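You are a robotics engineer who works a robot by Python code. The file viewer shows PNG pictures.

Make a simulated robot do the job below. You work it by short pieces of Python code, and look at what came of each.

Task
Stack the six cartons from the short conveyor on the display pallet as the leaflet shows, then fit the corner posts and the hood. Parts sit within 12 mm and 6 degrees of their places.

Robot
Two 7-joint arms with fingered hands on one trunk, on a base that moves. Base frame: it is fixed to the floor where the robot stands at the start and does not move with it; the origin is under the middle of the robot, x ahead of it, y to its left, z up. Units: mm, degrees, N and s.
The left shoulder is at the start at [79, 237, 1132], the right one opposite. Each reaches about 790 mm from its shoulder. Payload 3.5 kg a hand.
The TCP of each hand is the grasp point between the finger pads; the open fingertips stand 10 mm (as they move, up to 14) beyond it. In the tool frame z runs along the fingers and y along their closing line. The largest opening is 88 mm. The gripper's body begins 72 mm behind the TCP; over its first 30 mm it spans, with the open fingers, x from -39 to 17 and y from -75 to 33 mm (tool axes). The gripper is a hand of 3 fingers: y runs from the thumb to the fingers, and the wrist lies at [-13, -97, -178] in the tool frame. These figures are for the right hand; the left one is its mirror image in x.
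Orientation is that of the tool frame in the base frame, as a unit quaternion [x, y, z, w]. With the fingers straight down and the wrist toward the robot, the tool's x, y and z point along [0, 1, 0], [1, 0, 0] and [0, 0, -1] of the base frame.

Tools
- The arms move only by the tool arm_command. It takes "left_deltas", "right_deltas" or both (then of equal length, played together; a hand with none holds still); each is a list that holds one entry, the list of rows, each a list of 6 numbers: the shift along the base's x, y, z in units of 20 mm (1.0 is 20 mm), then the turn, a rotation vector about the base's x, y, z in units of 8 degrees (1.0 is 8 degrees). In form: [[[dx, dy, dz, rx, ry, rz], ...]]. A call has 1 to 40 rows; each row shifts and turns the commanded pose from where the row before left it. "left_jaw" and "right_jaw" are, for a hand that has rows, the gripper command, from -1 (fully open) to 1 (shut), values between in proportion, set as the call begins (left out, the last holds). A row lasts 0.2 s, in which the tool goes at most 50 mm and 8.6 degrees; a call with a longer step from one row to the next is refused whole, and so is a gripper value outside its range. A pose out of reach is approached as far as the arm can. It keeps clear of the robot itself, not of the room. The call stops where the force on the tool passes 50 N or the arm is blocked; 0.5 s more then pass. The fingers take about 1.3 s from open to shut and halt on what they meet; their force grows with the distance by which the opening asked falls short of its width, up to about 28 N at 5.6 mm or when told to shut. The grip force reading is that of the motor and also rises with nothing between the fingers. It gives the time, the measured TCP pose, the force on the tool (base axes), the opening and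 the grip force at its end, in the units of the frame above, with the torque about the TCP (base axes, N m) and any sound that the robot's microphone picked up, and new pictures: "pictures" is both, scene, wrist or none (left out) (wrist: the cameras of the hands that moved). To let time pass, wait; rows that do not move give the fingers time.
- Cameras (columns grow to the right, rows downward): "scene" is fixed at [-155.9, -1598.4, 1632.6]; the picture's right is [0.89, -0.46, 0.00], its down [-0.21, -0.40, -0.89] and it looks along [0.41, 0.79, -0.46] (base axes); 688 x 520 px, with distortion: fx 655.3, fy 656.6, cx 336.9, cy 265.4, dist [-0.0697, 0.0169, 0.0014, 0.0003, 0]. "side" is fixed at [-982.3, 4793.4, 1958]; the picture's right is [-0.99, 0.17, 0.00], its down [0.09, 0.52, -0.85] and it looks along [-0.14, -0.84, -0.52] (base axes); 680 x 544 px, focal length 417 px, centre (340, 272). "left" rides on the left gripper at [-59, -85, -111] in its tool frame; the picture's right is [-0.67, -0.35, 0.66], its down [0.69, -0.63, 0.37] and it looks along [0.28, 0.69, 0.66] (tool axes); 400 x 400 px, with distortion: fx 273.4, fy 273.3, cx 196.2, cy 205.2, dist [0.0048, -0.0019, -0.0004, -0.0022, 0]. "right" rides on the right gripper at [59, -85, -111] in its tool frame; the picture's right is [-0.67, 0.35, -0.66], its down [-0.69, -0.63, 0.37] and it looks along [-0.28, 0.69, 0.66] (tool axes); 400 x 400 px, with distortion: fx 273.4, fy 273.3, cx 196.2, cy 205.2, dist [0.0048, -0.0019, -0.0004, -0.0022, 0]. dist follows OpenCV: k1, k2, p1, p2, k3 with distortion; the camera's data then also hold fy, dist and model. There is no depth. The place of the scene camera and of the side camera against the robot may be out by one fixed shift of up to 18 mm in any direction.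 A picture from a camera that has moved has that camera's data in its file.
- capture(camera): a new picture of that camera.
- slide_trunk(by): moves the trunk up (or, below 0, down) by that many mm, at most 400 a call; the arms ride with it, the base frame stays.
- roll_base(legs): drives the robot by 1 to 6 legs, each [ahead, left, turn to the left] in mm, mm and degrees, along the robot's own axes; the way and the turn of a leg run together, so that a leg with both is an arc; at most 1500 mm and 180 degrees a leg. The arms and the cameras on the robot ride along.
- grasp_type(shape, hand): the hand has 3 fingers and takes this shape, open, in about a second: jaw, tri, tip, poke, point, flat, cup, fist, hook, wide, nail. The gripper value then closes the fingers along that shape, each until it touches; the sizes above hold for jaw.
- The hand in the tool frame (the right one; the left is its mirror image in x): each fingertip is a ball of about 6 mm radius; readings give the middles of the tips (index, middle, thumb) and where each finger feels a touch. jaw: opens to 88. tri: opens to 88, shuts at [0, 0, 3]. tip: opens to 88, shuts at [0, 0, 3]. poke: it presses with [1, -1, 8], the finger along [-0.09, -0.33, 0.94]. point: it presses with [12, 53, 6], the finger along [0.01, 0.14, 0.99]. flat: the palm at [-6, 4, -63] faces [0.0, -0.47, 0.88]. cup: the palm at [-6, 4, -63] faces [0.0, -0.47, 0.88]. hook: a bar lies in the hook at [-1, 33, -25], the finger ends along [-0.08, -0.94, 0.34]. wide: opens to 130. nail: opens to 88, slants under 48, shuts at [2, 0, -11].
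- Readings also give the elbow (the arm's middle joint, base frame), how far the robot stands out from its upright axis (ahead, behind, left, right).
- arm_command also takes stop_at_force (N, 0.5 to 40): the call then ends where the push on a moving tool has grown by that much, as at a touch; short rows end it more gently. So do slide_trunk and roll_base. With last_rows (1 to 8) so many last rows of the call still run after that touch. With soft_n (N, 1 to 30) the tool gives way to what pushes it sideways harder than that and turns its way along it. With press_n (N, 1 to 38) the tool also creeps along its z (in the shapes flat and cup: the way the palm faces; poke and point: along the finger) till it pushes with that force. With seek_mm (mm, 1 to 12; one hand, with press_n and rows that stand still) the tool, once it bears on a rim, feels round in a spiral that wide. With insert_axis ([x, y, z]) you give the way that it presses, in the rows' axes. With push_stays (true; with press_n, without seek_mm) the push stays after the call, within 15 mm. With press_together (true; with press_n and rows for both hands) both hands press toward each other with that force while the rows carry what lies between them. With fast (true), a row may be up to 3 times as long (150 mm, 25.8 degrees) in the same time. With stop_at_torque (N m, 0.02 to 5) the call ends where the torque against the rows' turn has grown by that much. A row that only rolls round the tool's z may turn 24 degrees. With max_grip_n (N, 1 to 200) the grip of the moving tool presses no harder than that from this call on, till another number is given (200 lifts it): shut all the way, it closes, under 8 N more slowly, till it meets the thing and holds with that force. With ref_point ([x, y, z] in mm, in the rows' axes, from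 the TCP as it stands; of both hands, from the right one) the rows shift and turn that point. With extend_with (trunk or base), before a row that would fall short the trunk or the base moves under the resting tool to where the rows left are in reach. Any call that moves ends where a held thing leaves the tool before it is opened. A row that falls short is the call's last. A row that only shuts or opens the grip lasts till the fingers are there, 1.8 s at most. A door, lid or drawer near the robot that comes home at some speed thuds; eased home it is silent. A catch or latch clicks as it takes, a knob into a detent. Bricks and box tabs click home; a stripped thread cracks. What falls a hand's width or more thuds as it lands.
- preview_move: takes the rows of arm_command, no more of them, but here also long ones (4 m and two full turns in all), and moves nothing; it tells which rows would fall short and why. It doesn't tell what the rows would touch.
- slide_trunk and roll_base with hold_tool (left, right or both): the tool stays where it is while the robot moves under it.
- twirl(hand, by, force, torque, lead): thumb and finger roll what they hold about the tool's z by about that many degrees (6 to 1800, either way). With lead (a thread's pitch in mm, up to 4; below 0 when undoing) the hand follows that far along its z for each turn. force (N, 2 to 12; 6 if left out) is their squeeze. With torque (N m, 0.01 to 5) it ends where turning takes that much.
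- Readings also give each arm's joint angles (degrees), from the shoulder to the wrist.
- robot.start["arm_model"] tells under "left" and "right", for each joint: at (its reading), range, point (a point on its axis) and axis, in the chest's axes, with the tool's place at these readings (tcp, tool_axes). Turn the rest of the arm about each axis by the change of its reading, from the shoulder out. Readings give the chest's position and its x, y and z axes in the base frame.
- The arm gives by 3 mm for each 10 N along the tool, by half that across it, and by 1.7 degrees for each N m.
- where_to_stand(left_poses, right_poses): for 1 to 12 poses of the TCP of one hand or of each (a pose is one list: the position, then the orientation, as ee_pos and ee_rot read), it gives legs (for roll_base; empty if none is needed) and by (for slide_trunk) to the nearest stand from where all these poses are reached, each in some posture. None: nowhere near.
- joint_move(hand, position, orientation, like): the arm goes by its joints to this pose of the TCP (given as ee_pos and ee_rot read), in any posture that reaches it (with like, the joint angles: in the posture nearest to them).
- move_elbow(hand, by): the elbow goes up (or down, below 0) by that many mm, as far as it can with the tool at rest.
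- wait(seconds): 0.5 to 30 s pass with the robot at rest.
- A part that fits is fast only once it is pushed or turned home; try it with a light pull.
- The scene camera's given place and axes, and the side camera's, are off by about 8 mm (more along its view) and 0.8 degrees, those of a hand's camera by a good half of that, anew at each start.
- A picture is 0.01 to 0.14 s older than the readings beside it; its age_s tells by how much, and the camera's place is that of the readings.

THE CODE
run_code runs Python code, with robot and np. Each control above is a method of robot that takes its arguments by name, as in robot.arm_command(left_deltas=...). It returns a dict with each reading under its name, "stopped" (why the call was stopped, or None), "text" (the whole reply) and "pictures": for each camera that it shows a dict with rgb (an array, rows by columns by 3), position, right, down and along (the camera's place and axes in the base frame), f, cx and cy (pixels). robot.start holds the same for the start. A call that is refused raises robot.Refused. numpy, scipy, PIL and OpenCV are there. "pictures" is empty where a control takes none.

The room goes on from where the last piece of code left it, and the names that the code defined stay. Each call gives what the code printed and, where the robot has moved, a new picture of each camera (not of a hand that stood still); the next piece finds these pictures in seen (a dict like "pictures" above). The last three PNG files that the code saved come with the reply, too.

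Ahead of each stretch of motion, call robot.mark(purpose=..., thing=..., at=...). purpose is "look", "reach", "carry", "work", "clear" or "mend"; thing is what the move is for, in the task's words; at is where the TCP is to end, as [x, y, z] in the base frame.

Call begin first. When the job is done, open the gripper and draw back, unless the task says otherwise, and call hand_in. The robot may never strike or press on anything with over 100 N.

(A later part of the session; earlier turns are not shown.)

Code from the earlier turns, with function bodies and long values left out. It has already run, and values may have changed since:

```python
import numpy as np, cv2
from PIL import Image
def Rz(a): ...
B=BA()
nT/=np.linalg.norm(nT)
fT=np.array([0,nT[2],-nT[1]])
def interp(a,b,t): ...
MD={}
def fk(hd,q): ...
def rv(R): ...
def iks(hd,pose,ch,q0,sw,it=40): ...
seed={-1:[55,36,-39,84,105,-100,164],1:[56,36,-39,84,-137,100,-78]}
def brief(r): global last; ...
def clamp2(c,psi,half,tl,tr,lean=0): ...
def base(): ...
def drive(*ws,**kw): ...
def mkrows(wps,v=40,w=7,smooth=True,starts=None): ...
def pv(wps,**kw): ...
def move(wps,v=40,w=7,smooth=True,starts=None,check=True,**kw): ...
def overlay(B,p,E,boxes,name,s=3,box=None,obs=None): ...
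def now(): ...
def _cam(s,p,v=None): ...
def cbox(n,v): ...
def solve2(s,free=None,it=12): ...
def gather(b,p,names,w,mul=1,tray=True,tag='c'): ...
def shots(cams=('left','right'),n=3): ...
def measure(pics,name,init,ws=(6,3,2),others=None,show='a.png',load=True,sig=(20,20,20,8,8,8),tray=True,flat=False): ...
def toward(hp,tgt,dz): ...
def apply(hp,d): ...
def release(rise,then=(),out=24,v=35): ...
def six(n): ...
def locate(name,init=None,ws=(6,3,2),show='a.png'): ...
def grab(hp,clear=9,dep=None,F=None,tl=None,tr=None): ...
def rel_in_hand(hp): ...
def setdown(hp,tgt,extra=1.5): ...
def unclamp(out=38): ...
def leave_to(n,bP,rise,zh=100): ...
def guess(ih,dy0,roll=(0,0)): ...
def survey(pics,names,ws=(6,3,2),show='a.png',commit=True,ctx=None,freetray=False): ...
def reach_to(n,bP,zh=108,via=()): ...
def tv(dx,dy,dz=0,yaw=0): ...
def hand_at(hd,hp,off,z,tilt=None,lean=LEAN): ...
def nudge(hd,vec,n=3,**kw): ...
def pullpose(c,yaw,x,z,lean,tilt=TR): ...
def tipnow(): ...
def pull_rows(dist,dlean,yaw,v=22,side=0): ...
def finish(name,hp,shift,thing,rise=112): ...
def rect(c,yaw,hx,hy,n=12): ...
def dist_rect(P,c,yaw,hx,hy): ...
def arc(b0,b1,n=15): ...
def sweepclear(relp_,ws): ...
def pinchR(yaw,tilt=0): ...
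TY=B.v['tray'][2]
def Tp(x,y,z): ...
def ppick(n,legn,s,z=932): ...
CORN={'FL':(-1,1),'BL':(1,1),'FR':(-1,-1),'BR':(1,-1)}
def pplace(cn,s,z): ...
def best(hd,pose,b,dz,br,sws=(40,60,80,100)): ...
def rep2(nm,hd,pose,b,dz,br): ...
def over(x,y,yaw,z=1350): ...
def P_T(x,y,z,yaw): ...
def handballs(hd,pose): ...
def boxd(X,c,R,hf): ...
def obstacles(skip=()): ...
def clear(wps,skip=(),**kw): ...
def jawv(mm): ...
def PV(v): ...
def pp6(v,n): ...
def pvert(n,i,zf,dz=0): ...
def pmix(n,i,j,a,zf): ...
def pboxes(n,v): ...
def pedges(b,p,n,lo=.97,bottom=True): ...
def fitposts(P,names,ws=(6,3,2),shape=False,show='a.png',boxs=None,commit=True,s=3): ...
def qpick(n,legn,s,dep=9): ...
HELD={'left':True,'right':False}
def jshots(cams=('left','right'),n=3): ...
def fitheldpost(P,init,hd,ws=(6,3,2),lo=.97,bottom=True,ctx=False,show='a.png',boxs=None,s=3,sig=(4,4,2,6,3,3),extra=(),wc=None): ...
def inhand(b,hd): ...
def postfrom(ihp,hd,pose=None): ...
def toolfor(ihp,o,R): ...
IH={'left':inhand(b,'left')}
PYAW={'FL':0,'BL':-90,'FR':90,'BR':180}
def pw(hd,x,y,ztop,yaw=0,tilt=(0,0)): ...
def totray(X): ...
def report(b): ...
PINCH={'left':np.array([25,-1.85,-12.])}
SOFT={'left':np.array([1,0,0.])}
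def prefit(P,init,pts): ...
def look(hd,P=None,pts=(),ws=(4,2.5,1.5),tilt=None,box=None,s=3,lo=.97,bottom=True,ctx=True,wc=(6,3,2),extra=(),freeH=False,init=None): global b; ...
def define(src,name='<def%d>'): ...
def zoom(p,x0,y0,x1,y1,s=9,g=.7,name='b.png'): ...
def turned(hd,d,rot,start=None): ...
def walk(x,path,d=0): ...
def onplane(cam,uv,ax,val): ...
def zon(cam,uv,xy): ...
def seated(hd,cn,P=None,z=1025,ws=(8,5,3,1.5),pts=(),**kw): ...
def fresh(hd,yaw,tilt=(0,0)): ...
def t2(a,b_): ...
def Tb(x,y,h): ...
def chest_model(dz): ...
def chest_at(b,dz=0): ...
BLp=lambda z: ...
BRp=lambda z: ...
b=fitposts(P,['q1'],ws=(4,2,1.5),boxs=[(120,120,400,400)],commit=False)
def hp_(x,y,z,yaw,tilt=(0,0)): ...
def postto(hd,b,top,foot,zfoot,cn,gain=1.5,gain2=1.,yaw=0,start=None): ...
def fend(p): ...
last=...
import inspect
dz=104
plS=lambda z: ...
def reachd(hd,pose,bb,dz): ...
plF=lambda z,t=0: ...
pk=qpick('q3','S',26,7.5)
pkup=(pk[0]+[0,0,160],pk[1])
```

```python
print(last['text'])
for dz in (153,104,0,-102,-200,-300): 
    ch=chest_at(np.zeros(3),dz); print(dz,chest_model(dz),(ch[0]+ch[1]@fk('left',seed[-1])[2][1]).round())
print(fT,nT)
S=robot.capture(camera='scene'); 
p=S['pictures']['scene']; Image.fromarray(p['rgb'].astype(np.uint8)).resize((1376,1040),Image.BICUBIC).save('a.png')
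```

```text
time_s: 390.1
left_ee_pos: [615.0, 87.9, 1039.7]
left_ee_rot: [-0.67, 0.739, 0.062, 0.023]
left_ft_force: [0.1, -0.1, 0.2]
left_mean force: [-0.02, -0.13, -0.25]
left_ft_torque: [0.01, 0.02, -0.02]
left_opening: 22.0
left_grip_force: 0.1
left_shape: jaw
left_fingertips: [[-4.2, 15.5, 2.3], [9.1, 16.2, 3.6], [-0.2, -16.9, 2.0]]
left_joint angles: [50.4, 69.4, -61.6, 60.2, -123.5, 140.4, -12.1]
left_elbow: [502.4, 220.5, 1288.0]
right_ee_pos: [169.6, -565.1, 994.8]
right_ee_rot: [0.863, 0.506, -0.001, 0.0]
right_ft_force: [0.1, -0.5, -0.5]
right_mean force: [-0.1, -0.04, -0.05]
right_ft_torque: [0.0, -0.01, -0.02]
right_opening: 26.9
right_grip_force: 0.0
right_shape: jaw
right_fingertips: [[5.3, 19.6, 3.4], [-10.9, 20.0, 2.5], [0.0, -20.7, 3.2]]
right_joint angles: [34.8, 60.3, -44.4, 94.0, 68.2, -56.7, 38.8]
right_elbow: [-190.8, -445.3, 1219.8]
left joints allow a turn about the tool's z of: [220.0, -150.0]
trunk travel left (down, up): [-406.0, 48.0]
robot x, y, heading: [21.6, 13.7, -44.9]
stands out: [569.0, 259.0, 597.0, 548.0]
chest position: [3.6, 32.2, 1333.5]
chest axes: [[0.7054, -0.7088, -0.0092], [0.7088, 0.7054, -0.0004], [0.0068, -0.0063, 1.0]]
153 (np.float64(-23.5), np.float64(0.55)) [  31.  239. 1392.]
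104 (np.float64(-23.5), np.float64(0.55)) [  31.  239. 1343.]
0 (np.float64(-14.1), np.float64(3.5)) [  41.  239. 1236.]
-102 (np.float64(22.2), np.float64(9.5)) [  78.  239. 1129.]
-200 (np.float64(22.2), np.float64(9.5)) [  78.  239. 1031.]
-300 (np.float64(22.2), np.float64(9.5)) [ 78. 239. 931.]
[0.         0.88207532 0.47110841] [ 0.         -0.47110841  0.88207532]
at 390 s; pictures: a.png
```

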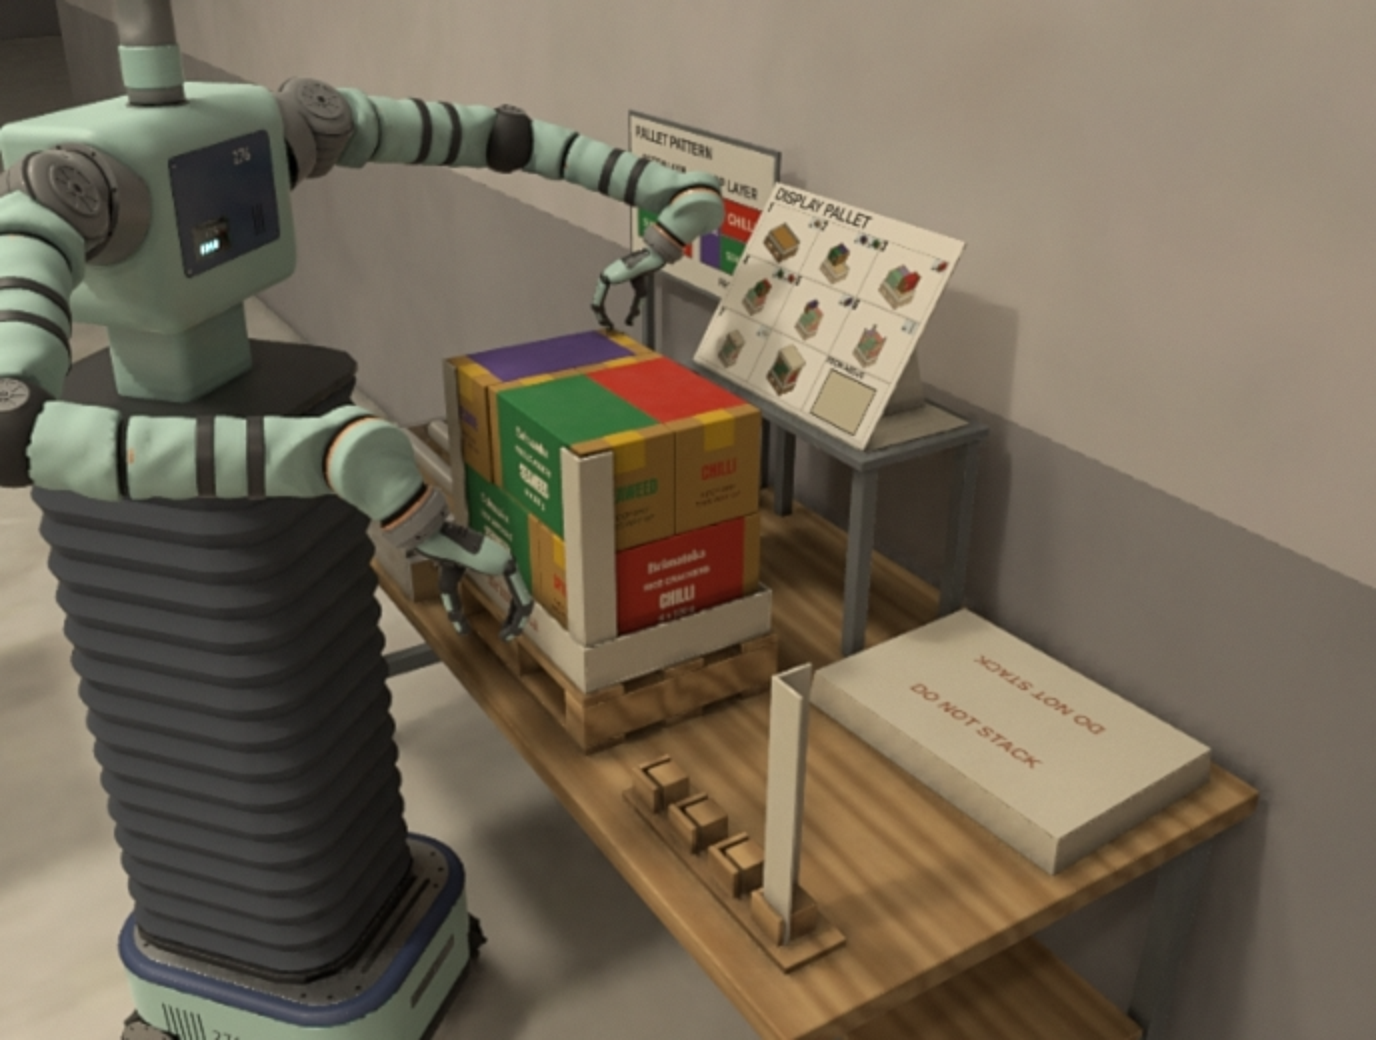

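```python
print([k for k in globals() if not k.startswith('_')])
for nm,c,psi,bb,dz in [('pick',Tp(120,-600,640),TY,Tb(-380,-790,25),-200),('pick2',Tp(60,-600,640),TY,Tb(-420,-700,10),-200),('place',Tp(0,0,1005),TY,Tb(-465,0,0),104),('placehi',Tp(0,0,1075),TY,Tb(-465,0,0),104)]:
    for tl in (-15,0,15):
        C=clamp2(c,psi,211,tl,tl,4)
        for br in (-1,1): rep2(nm+' t%d'%tl,'left',C['left'],bb,dz,br)
        rep2(nm+' t%d'%tl,'right',C['right'],bb,dz,-1)
```

```text
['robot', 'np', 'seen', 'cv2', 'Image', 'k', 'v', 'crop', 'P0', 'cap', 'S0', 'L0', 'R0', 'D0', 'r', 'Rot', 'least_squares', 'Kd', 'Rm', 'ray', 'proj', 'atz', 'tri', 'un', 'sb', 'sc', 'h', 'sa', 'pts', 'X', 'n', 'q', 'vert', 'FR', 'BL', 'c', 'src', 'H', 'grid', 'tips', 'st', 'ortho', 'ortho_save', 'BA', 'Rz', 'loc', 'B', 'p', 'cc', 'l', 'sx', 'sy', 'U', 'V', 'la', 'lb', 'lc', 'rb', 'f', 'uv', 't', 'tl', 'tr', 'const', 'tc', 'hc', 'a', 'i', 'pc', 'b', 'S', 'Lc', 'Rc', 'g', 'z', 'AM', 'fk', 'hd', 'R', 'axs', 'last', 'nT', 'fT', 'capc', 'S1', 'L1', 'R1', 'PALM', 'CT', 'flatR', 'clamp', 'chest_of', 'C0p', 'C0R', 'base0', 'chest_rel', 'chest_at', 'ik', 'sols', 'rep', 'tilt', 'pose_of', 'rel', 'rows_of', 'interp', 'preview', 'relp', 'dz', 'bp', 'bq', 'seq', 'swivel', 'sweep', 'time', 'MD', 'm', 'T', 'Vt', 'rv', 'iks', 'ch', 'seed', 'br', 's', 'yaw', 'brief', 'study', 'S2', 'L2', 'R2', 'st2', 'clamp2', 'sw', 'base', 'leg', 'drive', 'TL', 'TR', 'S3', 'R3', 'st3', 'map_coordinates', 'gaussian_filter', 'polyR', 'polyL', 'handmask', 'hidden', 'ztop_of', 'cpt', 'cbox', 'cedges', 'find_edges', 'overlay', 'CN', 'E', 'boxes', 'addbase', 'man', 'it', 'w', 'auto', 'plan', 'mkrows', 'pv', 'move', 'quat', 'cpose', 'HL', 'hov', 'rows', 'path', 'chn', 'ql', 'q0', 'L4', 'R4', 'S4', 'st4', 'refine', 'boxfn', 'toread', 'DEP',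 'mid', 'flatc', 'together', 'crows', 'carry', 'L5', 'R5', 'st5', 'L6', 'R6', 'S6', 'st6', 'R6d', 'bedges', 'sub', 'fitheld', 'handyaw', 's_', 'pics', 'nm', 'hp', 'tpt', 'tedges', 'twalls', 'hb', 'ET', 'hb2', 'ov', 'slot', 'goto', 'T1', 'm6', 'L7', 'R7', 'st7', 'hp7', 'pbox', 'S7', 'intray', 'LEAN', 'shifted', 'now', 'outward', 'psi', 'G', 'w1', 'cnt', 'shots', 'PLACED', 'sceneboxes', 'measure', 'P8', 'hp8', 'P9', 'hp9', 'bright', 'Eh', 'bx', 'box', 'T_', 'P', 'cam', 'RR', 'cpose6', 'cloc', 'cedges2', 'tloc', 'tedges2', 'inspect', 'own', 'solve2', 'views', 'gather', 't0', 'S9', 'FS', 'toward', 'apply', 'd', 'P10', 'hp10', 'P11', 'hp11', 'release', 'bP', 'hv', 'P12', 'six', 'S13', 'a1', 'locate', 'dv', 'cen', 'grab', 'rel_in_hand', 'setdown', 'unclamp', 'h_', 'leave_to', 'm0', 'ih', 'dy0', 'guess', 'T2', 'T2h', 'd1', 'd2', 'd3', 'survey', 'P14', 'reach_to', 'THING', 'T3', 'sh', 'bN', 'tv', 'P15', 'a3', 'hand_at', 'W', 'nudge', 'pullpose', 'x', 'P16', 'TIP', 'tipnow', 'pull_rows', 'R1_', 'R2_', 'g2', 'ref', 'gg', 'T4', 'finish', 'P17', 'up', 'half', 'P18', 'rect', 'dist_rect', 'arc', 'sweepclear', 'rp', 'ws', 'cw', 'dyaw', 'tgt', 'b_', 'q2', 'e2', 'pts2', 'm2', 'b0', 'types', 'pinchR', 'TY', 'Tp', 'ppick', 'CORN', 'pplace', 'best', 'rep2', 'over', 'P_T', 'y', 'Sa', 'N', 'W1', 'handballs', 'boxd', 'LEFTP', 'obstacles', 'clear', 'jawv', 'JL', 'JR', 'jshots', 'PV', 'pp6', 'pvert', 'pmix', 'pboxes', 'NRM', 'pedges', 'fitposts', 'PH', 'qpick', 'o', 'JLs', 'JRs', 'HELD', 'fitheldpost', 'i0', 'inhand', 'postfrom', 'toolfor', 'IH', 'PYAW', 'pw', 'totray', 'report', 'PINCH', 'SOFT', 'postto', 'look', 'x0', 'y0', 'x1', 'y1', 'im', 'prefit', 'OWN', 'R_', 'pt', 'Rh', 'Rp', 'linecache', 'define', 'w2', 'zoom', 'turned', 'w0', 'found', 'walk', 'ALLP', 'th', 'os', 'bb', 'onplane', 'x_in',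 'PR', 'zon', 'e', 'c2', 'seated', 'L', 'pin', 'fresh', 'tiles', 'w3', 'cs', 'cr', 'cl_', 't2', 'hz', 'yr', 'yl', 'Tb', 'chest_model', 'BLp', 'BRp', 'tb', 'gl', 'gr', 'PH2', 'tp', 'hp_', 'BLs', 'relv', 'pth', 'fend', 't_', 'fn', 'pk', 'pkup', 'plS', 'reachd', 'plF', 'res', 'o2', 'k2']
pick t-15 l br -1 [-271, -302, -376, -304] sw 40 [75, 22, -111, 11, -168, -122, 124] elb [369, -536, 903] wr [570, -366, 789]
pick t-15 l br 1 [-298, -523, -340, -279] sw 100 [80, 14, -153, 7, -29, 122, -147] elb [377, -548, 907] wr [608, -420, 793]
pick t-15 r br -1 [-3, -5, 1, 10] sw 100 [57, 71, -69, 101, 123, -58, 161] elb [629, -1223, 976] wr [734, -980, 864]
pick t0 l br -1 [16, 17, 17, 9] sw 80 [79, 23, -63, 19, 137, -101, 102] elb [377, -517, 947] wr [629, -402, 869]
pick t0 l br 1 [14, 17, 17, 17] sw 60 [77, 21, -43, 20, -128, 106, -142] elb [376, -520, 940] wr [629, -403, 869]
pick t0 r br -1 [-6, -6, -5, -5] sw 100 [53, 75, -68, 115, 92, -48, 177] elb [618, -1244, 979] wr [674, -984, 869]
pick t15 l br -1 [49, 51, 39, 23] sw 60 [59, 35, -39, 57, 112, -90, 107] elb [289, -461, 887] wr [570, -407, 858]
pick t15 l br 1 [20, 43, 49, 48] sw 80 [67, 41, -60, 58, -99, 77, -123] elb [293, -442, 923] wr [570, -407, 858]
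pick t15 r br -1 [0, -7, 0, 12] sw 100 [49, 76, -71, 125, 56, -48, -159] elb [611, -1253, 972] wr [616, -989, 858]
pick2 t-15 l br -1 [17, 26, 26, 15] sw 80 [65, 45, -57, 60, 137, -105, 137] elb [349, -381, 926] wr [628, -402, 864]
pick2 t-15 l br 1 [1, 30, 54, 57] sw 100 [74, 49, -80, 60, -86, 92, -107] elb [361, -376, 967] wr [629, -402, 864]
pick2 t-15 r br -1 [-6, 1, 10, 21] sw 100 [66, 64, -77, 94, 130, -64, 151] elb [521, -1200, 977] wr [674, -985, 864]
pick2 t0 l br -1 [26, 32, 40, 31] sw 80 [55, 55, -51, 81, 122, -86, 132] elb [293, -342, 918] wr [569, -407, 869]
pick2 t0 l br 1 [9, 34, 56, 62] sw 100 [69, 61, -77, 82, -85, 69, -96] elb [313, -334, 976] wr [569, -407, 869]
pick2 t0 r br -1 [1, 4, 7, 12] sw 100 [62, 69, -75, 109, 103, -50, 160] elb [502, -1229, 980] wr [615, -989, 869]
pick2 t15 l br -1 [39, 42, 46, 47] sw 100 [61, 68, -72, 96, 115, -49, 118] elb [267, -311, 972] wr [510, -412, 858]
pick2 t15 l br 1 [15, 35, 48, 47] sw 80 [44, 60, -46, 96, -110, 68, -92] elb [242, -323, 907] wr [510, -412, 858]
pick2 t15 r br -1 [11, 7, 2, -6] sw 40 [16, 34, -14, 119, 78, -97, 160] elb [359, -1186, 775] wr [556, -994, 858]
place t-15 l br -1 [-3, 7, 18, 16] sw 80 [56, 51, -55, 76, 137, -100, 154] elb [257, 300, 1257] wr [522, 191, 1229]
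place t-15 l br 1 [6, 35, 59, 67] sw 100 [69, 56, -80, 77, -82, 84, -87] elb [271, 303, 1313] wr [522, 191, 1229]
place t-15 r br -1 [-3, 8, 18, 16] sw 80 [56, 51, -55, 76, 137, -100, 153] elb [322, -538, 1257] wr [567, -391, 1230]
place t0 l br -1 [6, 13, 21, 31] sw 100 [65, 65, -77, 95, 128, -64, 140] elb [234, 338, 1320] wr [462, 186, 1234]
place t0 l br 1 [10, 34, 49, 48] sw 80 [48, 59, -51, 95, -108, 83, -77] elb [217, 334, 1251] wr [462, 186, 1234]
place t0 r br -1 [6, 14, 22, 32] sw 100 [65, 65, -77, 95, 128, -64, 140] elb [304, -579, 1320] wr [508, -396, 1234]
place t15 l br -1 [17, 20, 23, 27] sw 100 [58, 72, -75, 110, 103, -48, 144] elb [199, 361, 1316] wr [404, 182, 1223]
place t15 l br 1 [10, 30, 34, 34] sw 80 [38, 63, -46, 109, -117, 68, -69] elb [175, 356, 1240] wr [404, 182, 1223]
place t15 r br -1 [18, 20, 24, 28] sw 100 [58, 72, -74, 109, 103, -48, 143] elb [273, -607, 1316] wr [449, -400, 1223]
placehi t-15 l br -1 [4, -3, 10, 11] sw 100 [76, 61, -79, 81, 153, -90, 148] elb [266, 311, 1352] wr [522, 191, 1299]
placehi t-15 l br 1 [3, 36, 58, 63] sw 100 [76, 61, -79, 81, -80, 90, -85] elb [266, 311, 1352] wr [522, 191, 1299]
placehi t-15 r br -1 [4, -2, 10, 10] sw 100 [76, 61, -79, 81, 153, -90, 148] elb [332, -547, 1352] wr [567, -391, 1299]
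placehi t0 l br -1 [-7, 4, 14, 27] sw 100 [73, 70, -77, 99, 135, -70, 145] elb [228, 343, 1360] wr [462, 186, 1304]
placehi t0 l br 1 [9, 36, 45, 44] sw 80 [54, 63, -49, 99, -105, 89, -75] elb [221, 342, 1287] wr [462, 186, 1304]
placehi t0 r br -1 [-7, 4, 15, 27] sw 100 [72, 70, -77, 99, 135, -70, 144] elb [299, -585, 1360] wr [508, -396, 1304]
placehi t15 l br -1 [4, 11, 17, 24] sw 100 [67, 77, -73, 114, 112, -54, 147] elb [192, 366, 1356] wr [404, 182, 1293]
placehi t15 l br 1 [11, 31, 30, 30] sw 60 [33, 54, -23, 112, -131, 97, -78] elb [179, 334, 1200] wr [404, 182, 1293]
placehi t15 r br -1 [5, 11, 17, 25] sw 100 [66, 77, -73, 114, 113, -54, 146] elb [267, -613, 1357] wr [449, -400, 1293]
at 390 s; pictures: none, as the robot has not moved
```

```python
for y in (-350,-300,-250,-200,-150):
  for h in (10,20,30):
    bb=Tb(-465,y,h); d=reachd('right',plS(1040),bb,104)
    if d>535: continue
    o=best('right',plS(1040),bb,104,-1,(40,60,80,100)); o2=best('right',plS(1110),bb,104,-1,(40,60,80,100))
    print(y,h,int(d),[int(a[0]) for a in o],[int(a[0]) for a in o2],o[1][2].round().astype(int).tolist())
def xfer(pose,b_from,b_to):
    # pose that, held while the base goes from b_from to b_to, ends as the given pose
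    Rr=Rz(b_from[2]-b_to[2]); return (np.r_[b_from[:2],0]+Rr@(pose[0]-np.r_[b_to[:2],0]),Rr@pose[1])
bpk=np.array(Tb(-470,-25,-18)); b0=np.array(base())
N=now(); hovR=xfer((pk[0]+[0,0,50],pk[1]),b0,bpk)
body=lambda a,l,z,b_=None:(lambda q:np.r_[q[:2],0]+Rz(q[2])@np.array([a,l,z]))(np.array(base()) if b_ is None else b_)
parkL=(body(400,300,1125),pinchR(b0[2]-30))
w1={'left':(N['left'][0]+[0,0,55],N['left'][1]),'right':interp(N['right'],hovR,.2)}
w2={'left':parkL,'right':hovR}
print(totray(parkL[0]),totray(hovR[0]))
print(pv([w1,w2])); clear([w1,w2])
rep2('park','left',parkL,b0,104,1); rep2('hov','right',hovR,b0,104,-1)
```

```text
-350 30 521 [49, 59, 53, 38] [52, 60, 49, 35] [52, 36, -39, 67, 100, -75, -16]
-300 30 500 [54, 62, 52, 38] [57, 57, 48, 35] [46, 42, -34, 75, 101, -78, -15]
-250 20 522 [49, 57, 46, 30] [52, 53, 42, 28] [53, 36, -39, 66, 106, -80, -24]
-250 30 483 [58, 60, 51, 38] [57, 54, 46, 34] [39, 47, -29, 80, 104, -81, -17]
-200 20 509 [54, 55, 44, 29] [56, 50, 40, 26] [47, 41, -35, 71, 109, -83, -25]
-200 30 471 [60, 57, 48, 36] [53, 50, 43, 32] [33, 51, -23, 84, 107, -84, -19]
-150 20 500 [57, 52, 41, 27] [53, 46, 37, 24] [42, 46, -30, 74, 112, -86, -27]
-150 30 464 [58, 53, 45, 33] [49, 46, 39, 28] [26, 54, -16, 86, 110, -87, -23]
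[  22.52413424   45.80775389 1125.        ] [-444.74145589 -509.35461477  986.54389082]
20 rows: every row is in reach
True
{'l-stack': (35, 7)}
park l br 1 [4, 12, -2, 0] sw 60 [13, 61, -3, 124, -141, 92, 160] elb [442, 300, 1196] wr [504, 41, 1303]
hov r br -1 [44, 40, 32, 27] sw 40 [30, 33, -13, 78, 41, -119, 120] elb [-108, -392, 1131] wr [127, -554, 1164]
at 390 s; pictures: scene, side
```

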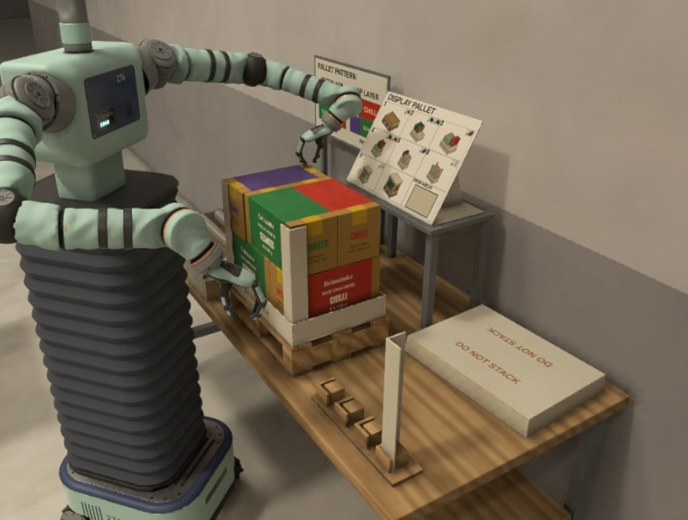

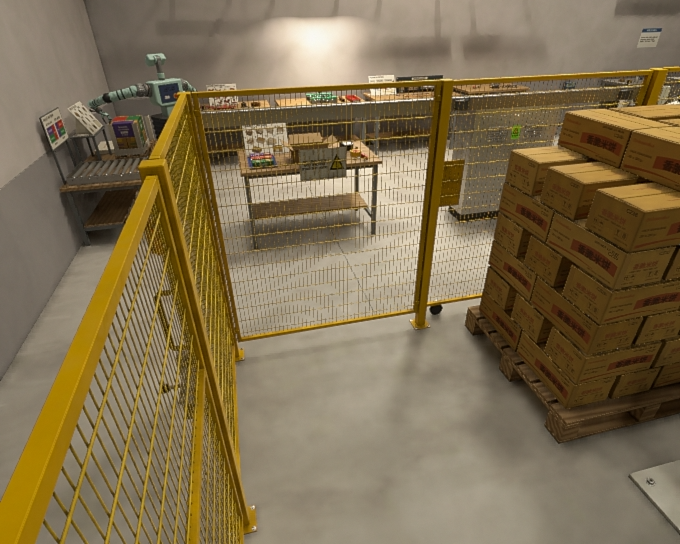

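```python
def track(hd,poses,bb,dz,q0,sw,step=1,ch=None):
    q=np.array(q0,float); ch=ch or chest_at(np.array(bb,float),dz)
    for i,ps in enumerate(poses):
        s_=sw if np.isscalar(sw) else np.interp(i,[0,len(poses)-1],sw)
        q,e,pts,m=iks(hd,ps,ch,q,s_)
        if i%step==0 or i==len(poses)-1: print('  ',i,q.round().astype(int).tolist(),int(m),'X%d'%e if e>2 else '','elb',totray(pts[3]).round().astype(int).tolist(),'wr',totray(pts[5]).round().astype(int).tolist())
    return q
Cc=clamp2(body(450,0,1130),b0[2],260,-5,-5,4); parkL=Cc['left']
print(totray(parkL[0]),np.degrees(rv(parkL[1]@N['left'][1].T)))
w2={'left':parkL,'right':hovR}
_,path=mkrows([w1,w2])
track('left',[q['left'] for q in path],b0,104,last['left_joint angles'],(80,80),2)
```

```text
[  -3.17612477  -49.90463417 1197.6725552 ] [ -84.01117117  -16.71137126 -110.46755092]
   0 [42, 64, -39, 61, -160, 168, -32] -3  elb [24, 325, 1256] wr [232, 130, 1219]
   2 [45, 69, -41, 65, 180, -166, -54] -15 X14 elb [28, 333, 1277] wr [232, 130, 1263]
   4 [44, 70, -37, 73, -159, 173, -40] -8  elb [28, 340, 1283] wr [206, 115, 1282]
   6 [44, 71, -37, 80, -144, 158, -34] 5  elb [28, 345, 1290] wr [182, 103, 1300]
   8 [44, 72, -37, 86, -136, 149, -34] 15  elb [29, 348, 1296] wr [161, 94, 1315]
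   10 [45, 73, -36, 91, -129, 141, -38] 23  elb [29, 349, 1301] wr [142, 86, 1328]
   12 [46, 74, -37, 94, -123, 134, -42] 30  elb [30, 349, 1305] wr [126, 80, 1339]
   14 [48, 74, -37, 96, -119, 127, -48] 37  elb [31, 346, 1309] wr [113, 73, 1347]
   16 [49, 73, -38, 98, -114, 120, -56] 43  elb [32, 341, 1312] wr [103, 66, 1353]
   18 [51, 73, -40, 98, -110, 114, -64] 46  elb [34, 334, 1314] wr [97, 57, 1357]
   20 [54, 71, -42, 97, -105, 108, -73] 46  elb [35, 323, 1316] wr [93, 45, 1358]
   22 [56, 70, -44, 96, -102, 104, -82] 48  elb [37, 311, 1317] wr [91, 32, 1359]
   23 [57, 69, -44, 95, -101, 103, -84] 48  elb [37, 308, 1317] wr [91, 29, 1359]
at 390 s; pictures: none, as the robot has not moved
```

```python
parkL=clamp2(body(450,0,1110),b0[2],260,-5,-5,4)['left']
w1={'left':(N['left'][0]+[-8,-6,50],N['left'][1]),'right':interp(N['right'],hovR,.15)}
w2={'left':parkL,'right':hovR}
clear([w1,w2])
robot.mark(purpose='reach',thing='corner post (last one, in its holder)',at=(pk[0]).round().tolist())
r=move([w1,w2])
r=drive(bpk)
print(totray(now()['right'][0]),totray(pk[0]))
```

```text
{'l-stack': (37, 7)}
t 395.9 stopped: None base [21.6, 13.7, -44.9] chest [3.6, 31.7, 1333.6]
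  l [498.6, -154.8, 1177.8] F [0.0, 0.0, 1.0] T [0.01, 0.01, 0.01] q [53, 68, -42, 95, -104, 104, -85] elb [505, 208, 1304]
  r [95.1, -645.4, 987.9] F [0.3, -0.3, -0.5] T [0.0, 0.0, 0.01] q [36, 45, -33, 80, 58, -117, 133] elb [-135, -426, 1177]
  | left joints allow a turn about the tool's z of: [100.0, -270.0]
  | right joints allow a turn about the tool's z of: [60.0, -150.0]
   err l [ 0.  -1.2  0.1] [0.4 0.2 0.1]
   err r [0.9 0.7 1.4] [-0.1  0.   0.2]
t 398.4 stopped: None base [31.5, -166.3, -13.6] chest [8.7, -157.9, 1333.9]
  l [526.8, -57.3, 1178.2] F [-0.2, -0.6, -0.4] T [0.01, 0.03, -0.01] q [53, 68, -42, 95, -104, 104, -85] elb [342, 255, 1302]
  r [441.0, -685.7, 987.8] F [-0.4, 0.0, -0.5] T [0.01, 0.01, 0.02] q [36, 45, -33, 80, 58, -117, 133] elb [131, -619, 1176]
[-102.13635323 -575.90540082  987.8       ] [-106.69043301 -580.56410275  936.54389082]
at 398 s; pictures: scene, right, left, side
```

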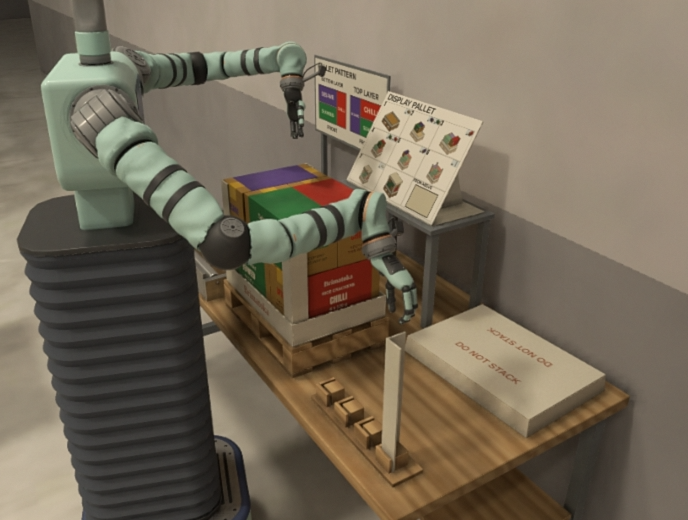

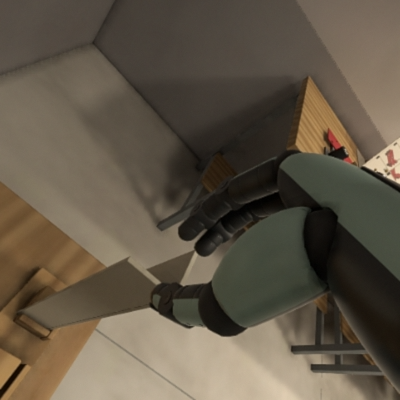

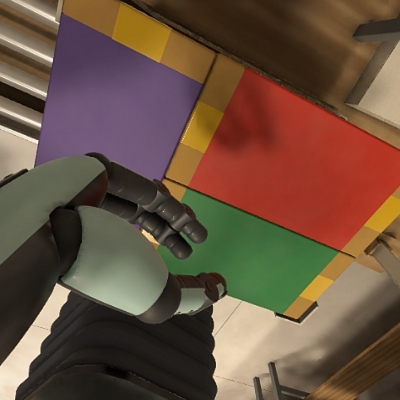

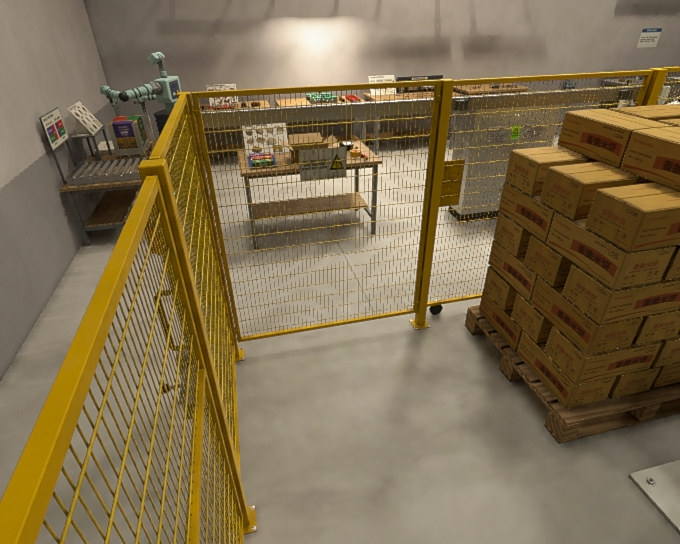

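```python
print(PINCH,SOFT,PYAW,CORN); print(B.v['q3'])
P=jshots(('right','scene'),n=4)
bq=fitposts(P[:1],['q3'],ws=(8,5,3,1.5),commit=False,boxs=[(0,180,240,380)],s=4)
print(totray(bq.v['q3'][:3]))
Image.fromarray(overlay(bq,P[1],pedges(bq,P[1],'q3',.8,False),pboxes('q3',bq.v),None,6,(350,310,440,480))).save('b.png')
```

```text
{'left': array([ 24.  ,  -1.85, -13.  ]), 'right': array([  1.85, -25.  , -12.  ])} {'left': array([1., 0., 0.]), 'right': array([0., 1., 0.])} {'FL': 0, 'BL': -90, 'FR': 90, 'BR': 180} {'FL': (-1, 1), 'BL': (1, 1), 'FR': (-1, -1), 'BR': (1, -1)}
[ 410.75297697 -690.79221563  944.02531935    4.25130697    0.06862951   -0.04579177]
q3 [ 410.8 -693.2  942.3    4.2   -0.3    0.2] +- [0.9 0.9 1.1 0.2 0.2 0.2]
o_s162 [ 0.  0. -0.  0.  0. -0.] +- [0.8 0.8 0.8 0.1 0.1 0.1]
(101, 0.11, 0.0)
[-132.83338895 -581.03162922  942.34783887]
at 398 s; pictures: a.png, b.png
```

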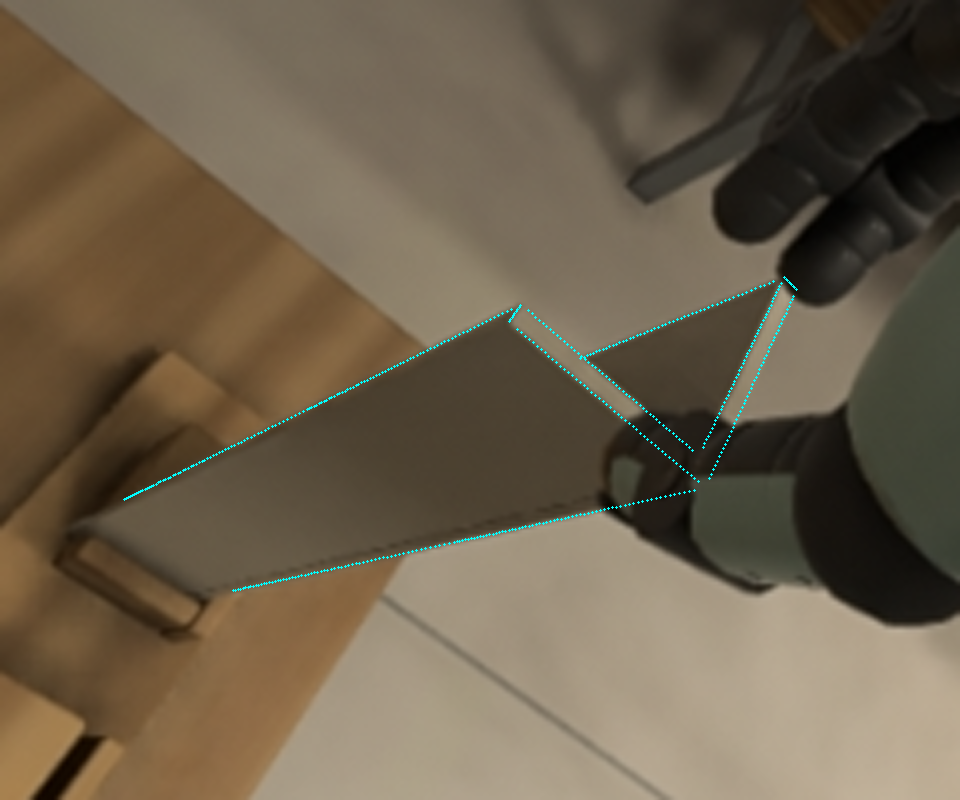

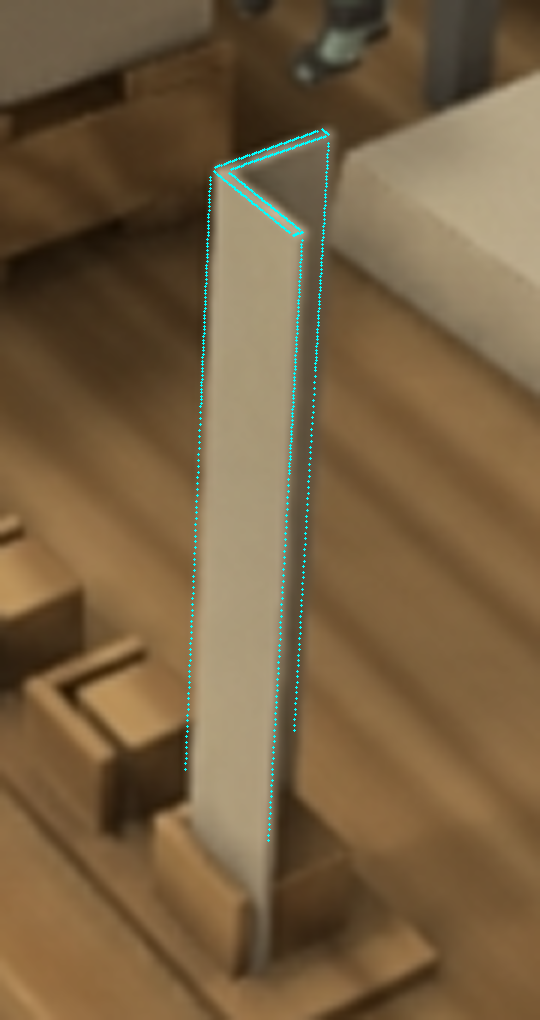

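```python
B.par('q3',bq.v['q3']); B.v['q3'][2]=943.0
PINCH['right']=np.array([27.,-1.85,-12.]); SOFT['right']=np.array([1.,0,0])
pk=qpick('q3','S',27,8)
r=move([{'right':(pk[0]+[0,0,26],pk[1])},{'right':pk}],v=14,w=4,stop_at_force=6)
P=jshots(('right',),n=3); zoom(P[0],90,170,250,330,s=5)
```

```text
t 401.0 stopped: None base [31.5, -166.2, -13.6] chest [8.4, -157.4, 1333.4]
  l [525.1, -55.0, 1180.4] F [-0.2, -0.9, -0.6] T [-0.04, 0.02, -0.01] q [53, 68, -42, 95, -104, 104, -85] elb [342, 255, 1302]
  r [437.9, -693.3, 935.4] F [0.7, -0.9, -0.1] T [0.02, 0.0, 0.01] q [35, 43, -36, 72, 50, -105, 130] elb [132, -612, 1164]
  | right joints allow a turn about the tool's z of: [50.0, -80.0]
   err r [ 0.1 -0.2  0.5] [ 0.  0. -0.]
at 401 s; pictures: scene, right, side, b.png
```

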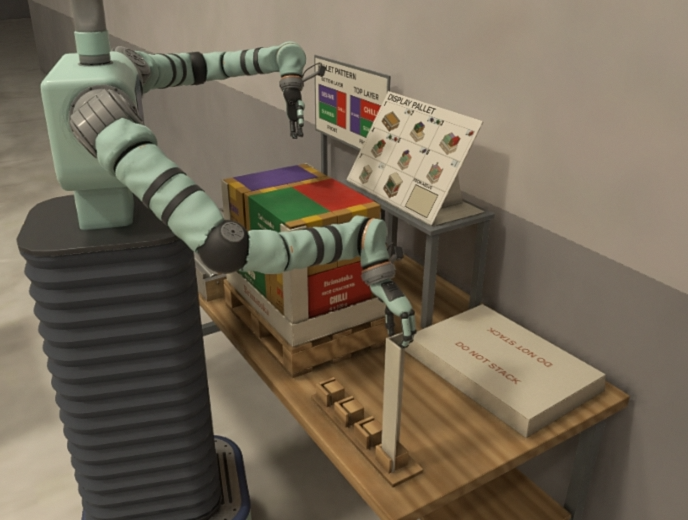

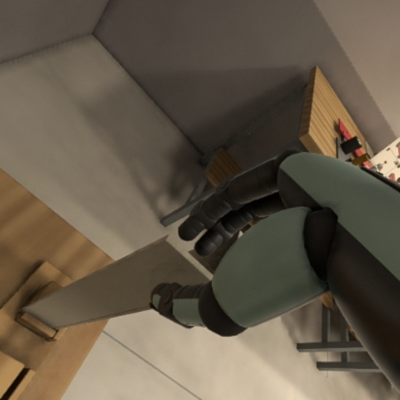

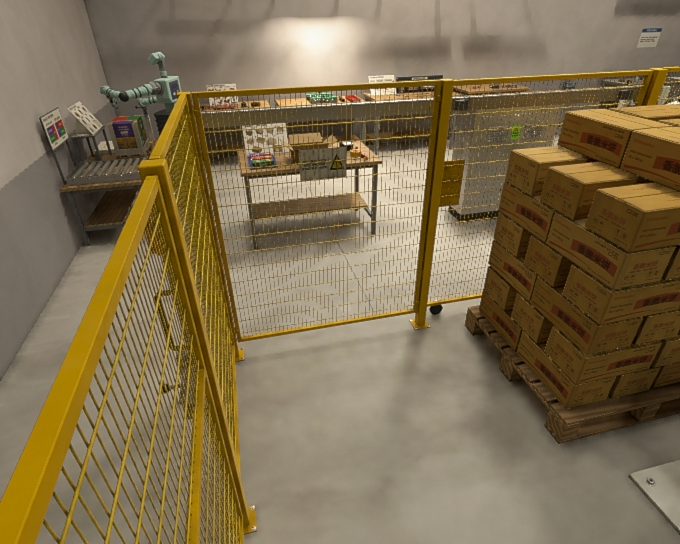

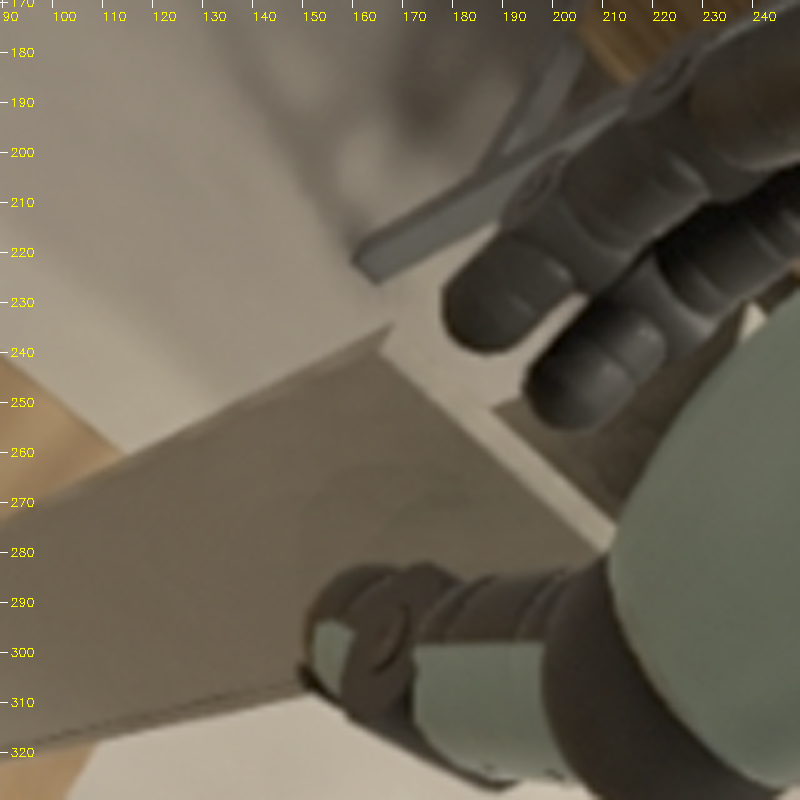

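```python
r=robot.arm_command(right_deltas=[[[0]*6]*4],right_jaw=1,max_grip_n=15); brief(r)
HELD['right']=True
robot.mark(purpose='carry',thing='corner post (back right)',at=Tp(111,-201,1066).round().tolist())
N=now()
r=move([{'right':(N['right'][0]+[0,0,45],N['right'][1])},{'right':(N['right'][0]+[0,0,155],N['right'][1])}],v=20,w=4)
LEFTP=[]
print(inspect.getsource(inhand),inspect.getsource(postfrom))
P=look('right',init=fresh('right',TY),ctx=False,bottom=True,ws=(10,6,3,1.5))
```

```text
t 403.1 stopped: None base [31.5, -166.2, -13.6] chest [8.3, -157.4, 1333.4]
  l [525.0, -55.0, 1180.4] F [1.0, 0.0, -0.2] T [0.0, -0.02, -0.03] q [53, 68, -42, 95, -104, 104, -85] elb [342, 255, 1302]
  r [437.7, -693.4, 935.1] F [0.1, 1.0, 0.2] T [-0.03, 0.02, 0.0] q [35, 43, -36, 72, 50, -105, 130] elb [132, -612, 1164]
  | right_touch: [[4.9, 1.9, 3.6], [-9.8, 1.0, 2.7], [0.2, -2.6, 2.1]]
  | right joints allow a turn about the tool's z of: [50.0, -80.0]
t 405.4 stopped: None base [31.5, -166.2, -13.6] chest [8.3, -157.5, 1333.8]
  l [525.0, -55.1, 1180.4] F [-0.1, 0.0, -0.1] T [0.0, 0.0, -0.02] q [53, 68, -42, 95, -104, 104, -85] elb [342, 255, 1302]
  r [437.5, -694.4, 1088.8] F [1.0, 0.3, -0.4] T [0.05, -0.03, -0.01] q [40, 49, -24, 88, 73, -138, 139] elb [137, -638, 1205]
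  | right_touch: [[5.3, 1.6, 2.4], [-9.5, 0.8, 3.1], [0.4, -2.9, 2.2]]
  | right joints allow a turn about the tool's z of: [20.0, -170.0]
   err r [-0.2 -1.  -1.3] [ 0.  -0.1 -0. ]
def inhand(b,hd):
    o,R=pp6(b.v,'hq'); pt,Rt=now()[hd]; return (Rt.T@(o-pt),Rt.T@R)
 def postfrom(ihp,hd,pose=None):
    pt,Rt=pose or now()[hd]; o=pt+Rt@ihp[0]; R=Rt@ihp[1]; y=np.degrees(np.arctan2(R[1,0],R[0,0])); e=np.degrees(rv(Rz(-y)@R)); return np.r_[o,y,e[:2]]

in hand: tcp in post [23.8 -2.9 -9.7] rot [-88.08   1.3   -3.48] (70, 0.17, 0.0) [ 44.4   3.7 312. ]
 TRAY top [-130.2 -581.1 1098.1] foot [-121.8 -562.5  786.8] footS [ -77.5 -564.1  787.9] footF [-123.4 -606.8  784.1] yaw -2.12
at 405 s; pictures: scene, right, side, a.png
```

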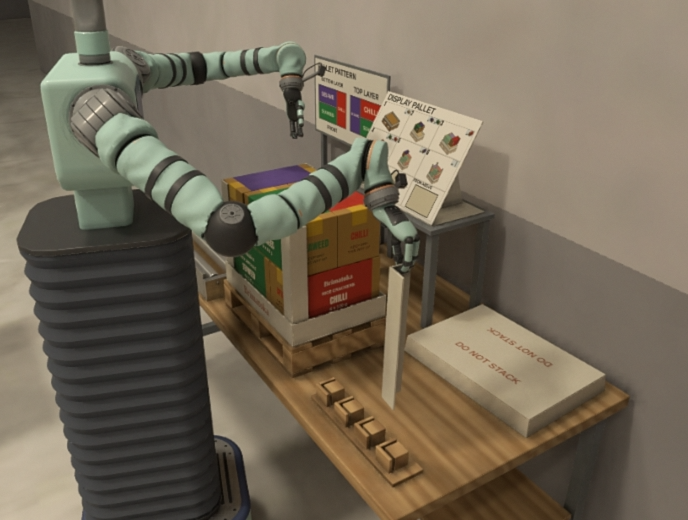

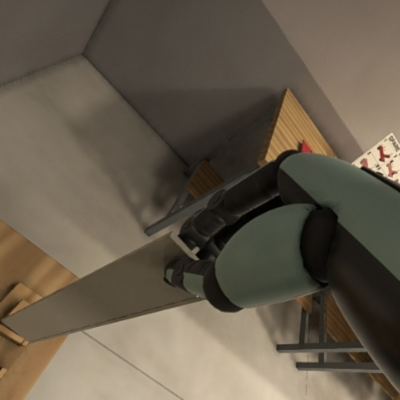

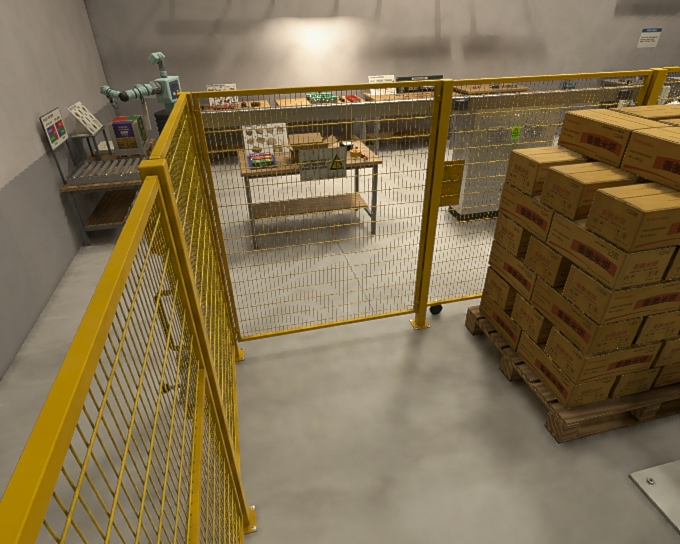

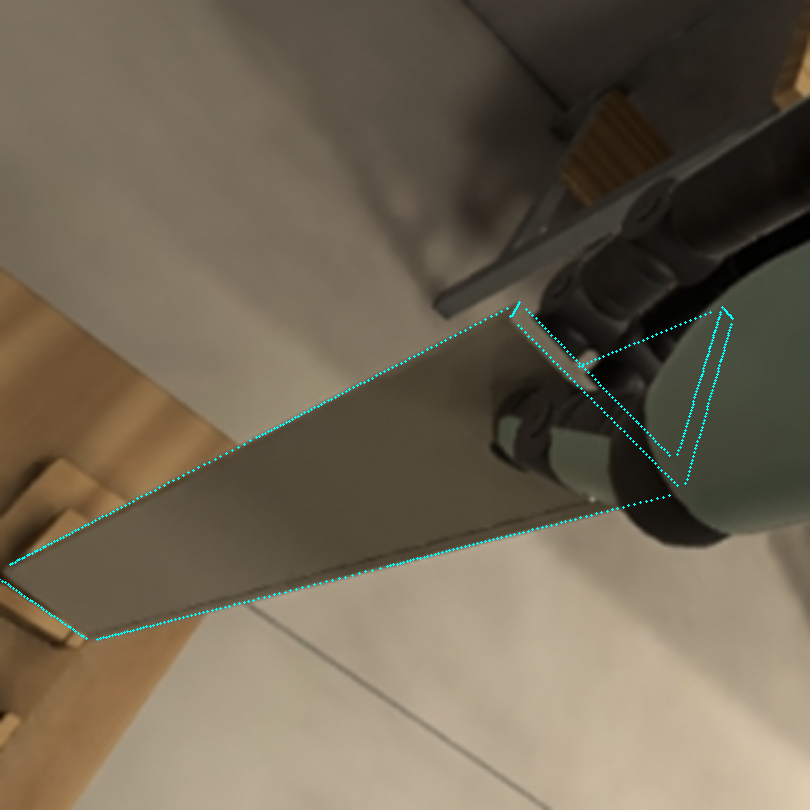

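```python
PINCH['right']=np.array([24.5,-1.85,-12.])
bpl=np.array(Tb(-467,-260,24)); b0=np.array(base())
tg=postto('right',b,(152,-262),(152,-262),792,'BR',gain=1.4,gain2=1.2)['right']
pre=xfer(tg,b0,bpl); N=now()
print(totray(pre[0]),np.degrees(rv(pre[1]@N['right'][1].T)))
_,path=mkrows([{'right':pre}],v=25,w=5.5)
track('right',[q['right'] for q in path],b0,104,last['right_joint angles'],(60,60),4)
for bb in arc(b0,bpl,8):
    q=xfer(pre,bb,b0); o=q[0]+q[1]@IH['right'][0]; ql=xfer(N['left'],bb,b0)
    print(totray(np.r_[bb[:2],0]).round()[:2],round(bb[2]-TY),'post',totray(o).round(),'left',totray(ql[0]).round())
pv([{'right':pre}],v=25,w=5.5); clear([{'right':pre}])
```

```text
shift [207.  340.2   5.4] tilt [ 4.9 -1.7 -0. ] yaw -177.8
[ -30.0210017  -424.82125385 1094.16918653] [ -4.01769457  -5.37555903 139.91978085]
   0 [40, 50, -27, 89, 73, -134, 137] 30  elb [-403, -508, 1210] wr [-122, -485, 1266]
   4 [36, 52, -24, 97, 65, -117, 112] 46  elb [-425, -513, 1202] wr [-148, -472, 1266]
   8 [32, 53, -22, 101, 62, -101, 87] 43  elb [-442, -516, 1197] wr [-166, -472, 1265]
   12 [30, 54, -20, 101, 66, -86, 60] 43  elb [-450, -518, 1196] wr [-173, -481, 1264]
   16 [32, 54, -20, 97, 77, -77, 32] 46  elb [-445, -518, 1200] wr [-166, -495, 1263]
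   20 [36, 53, -23, 90, 94, -75, 4] 54  elb [-425, -516, 1207] wr [-144, -508, 1263]
   24 [43, 50, -27, 80, 111, -82, -20] 53  elb [-392, -507, 1218] wr [-108, -515, 1263]
   26 [45, 49, -29, 76, 115, -85, -25] 48  elb [-380, -503, 1222] wr [-96, -515, 1264]
[-470.  -26.] -18 post [ -14. -443. 1104.] left [  31.   46. 1180.]
[-480.  -59.] -12 post [  16. -426. 1104.] left [  10.   66. 1180.]
[-487.  -92.] -6 post [  45. -405. 1104.] left [ -12.   83. 1180.]
[-490. -126.] 0 post [  72. -382. 1104.] left [ -36.   97. 1180.]
[-489. -160.] 6 post [  96. -356. 1104.] left [ -62.  110. 1180.]
[-485. -194.] 12 post [ 117. -327. 1104.] left [ -88.  119. 1180.]
[-478. -228.] 18 post [ 136. -297. 1104.] left [-116.  126. 1180.]
[-467. -260.] 24 post [ 150. -264. 1104.] left [-144.  129. 1180.]
27 rows: every row is in reach
{}
at 405 s; pictures: scene, side
```

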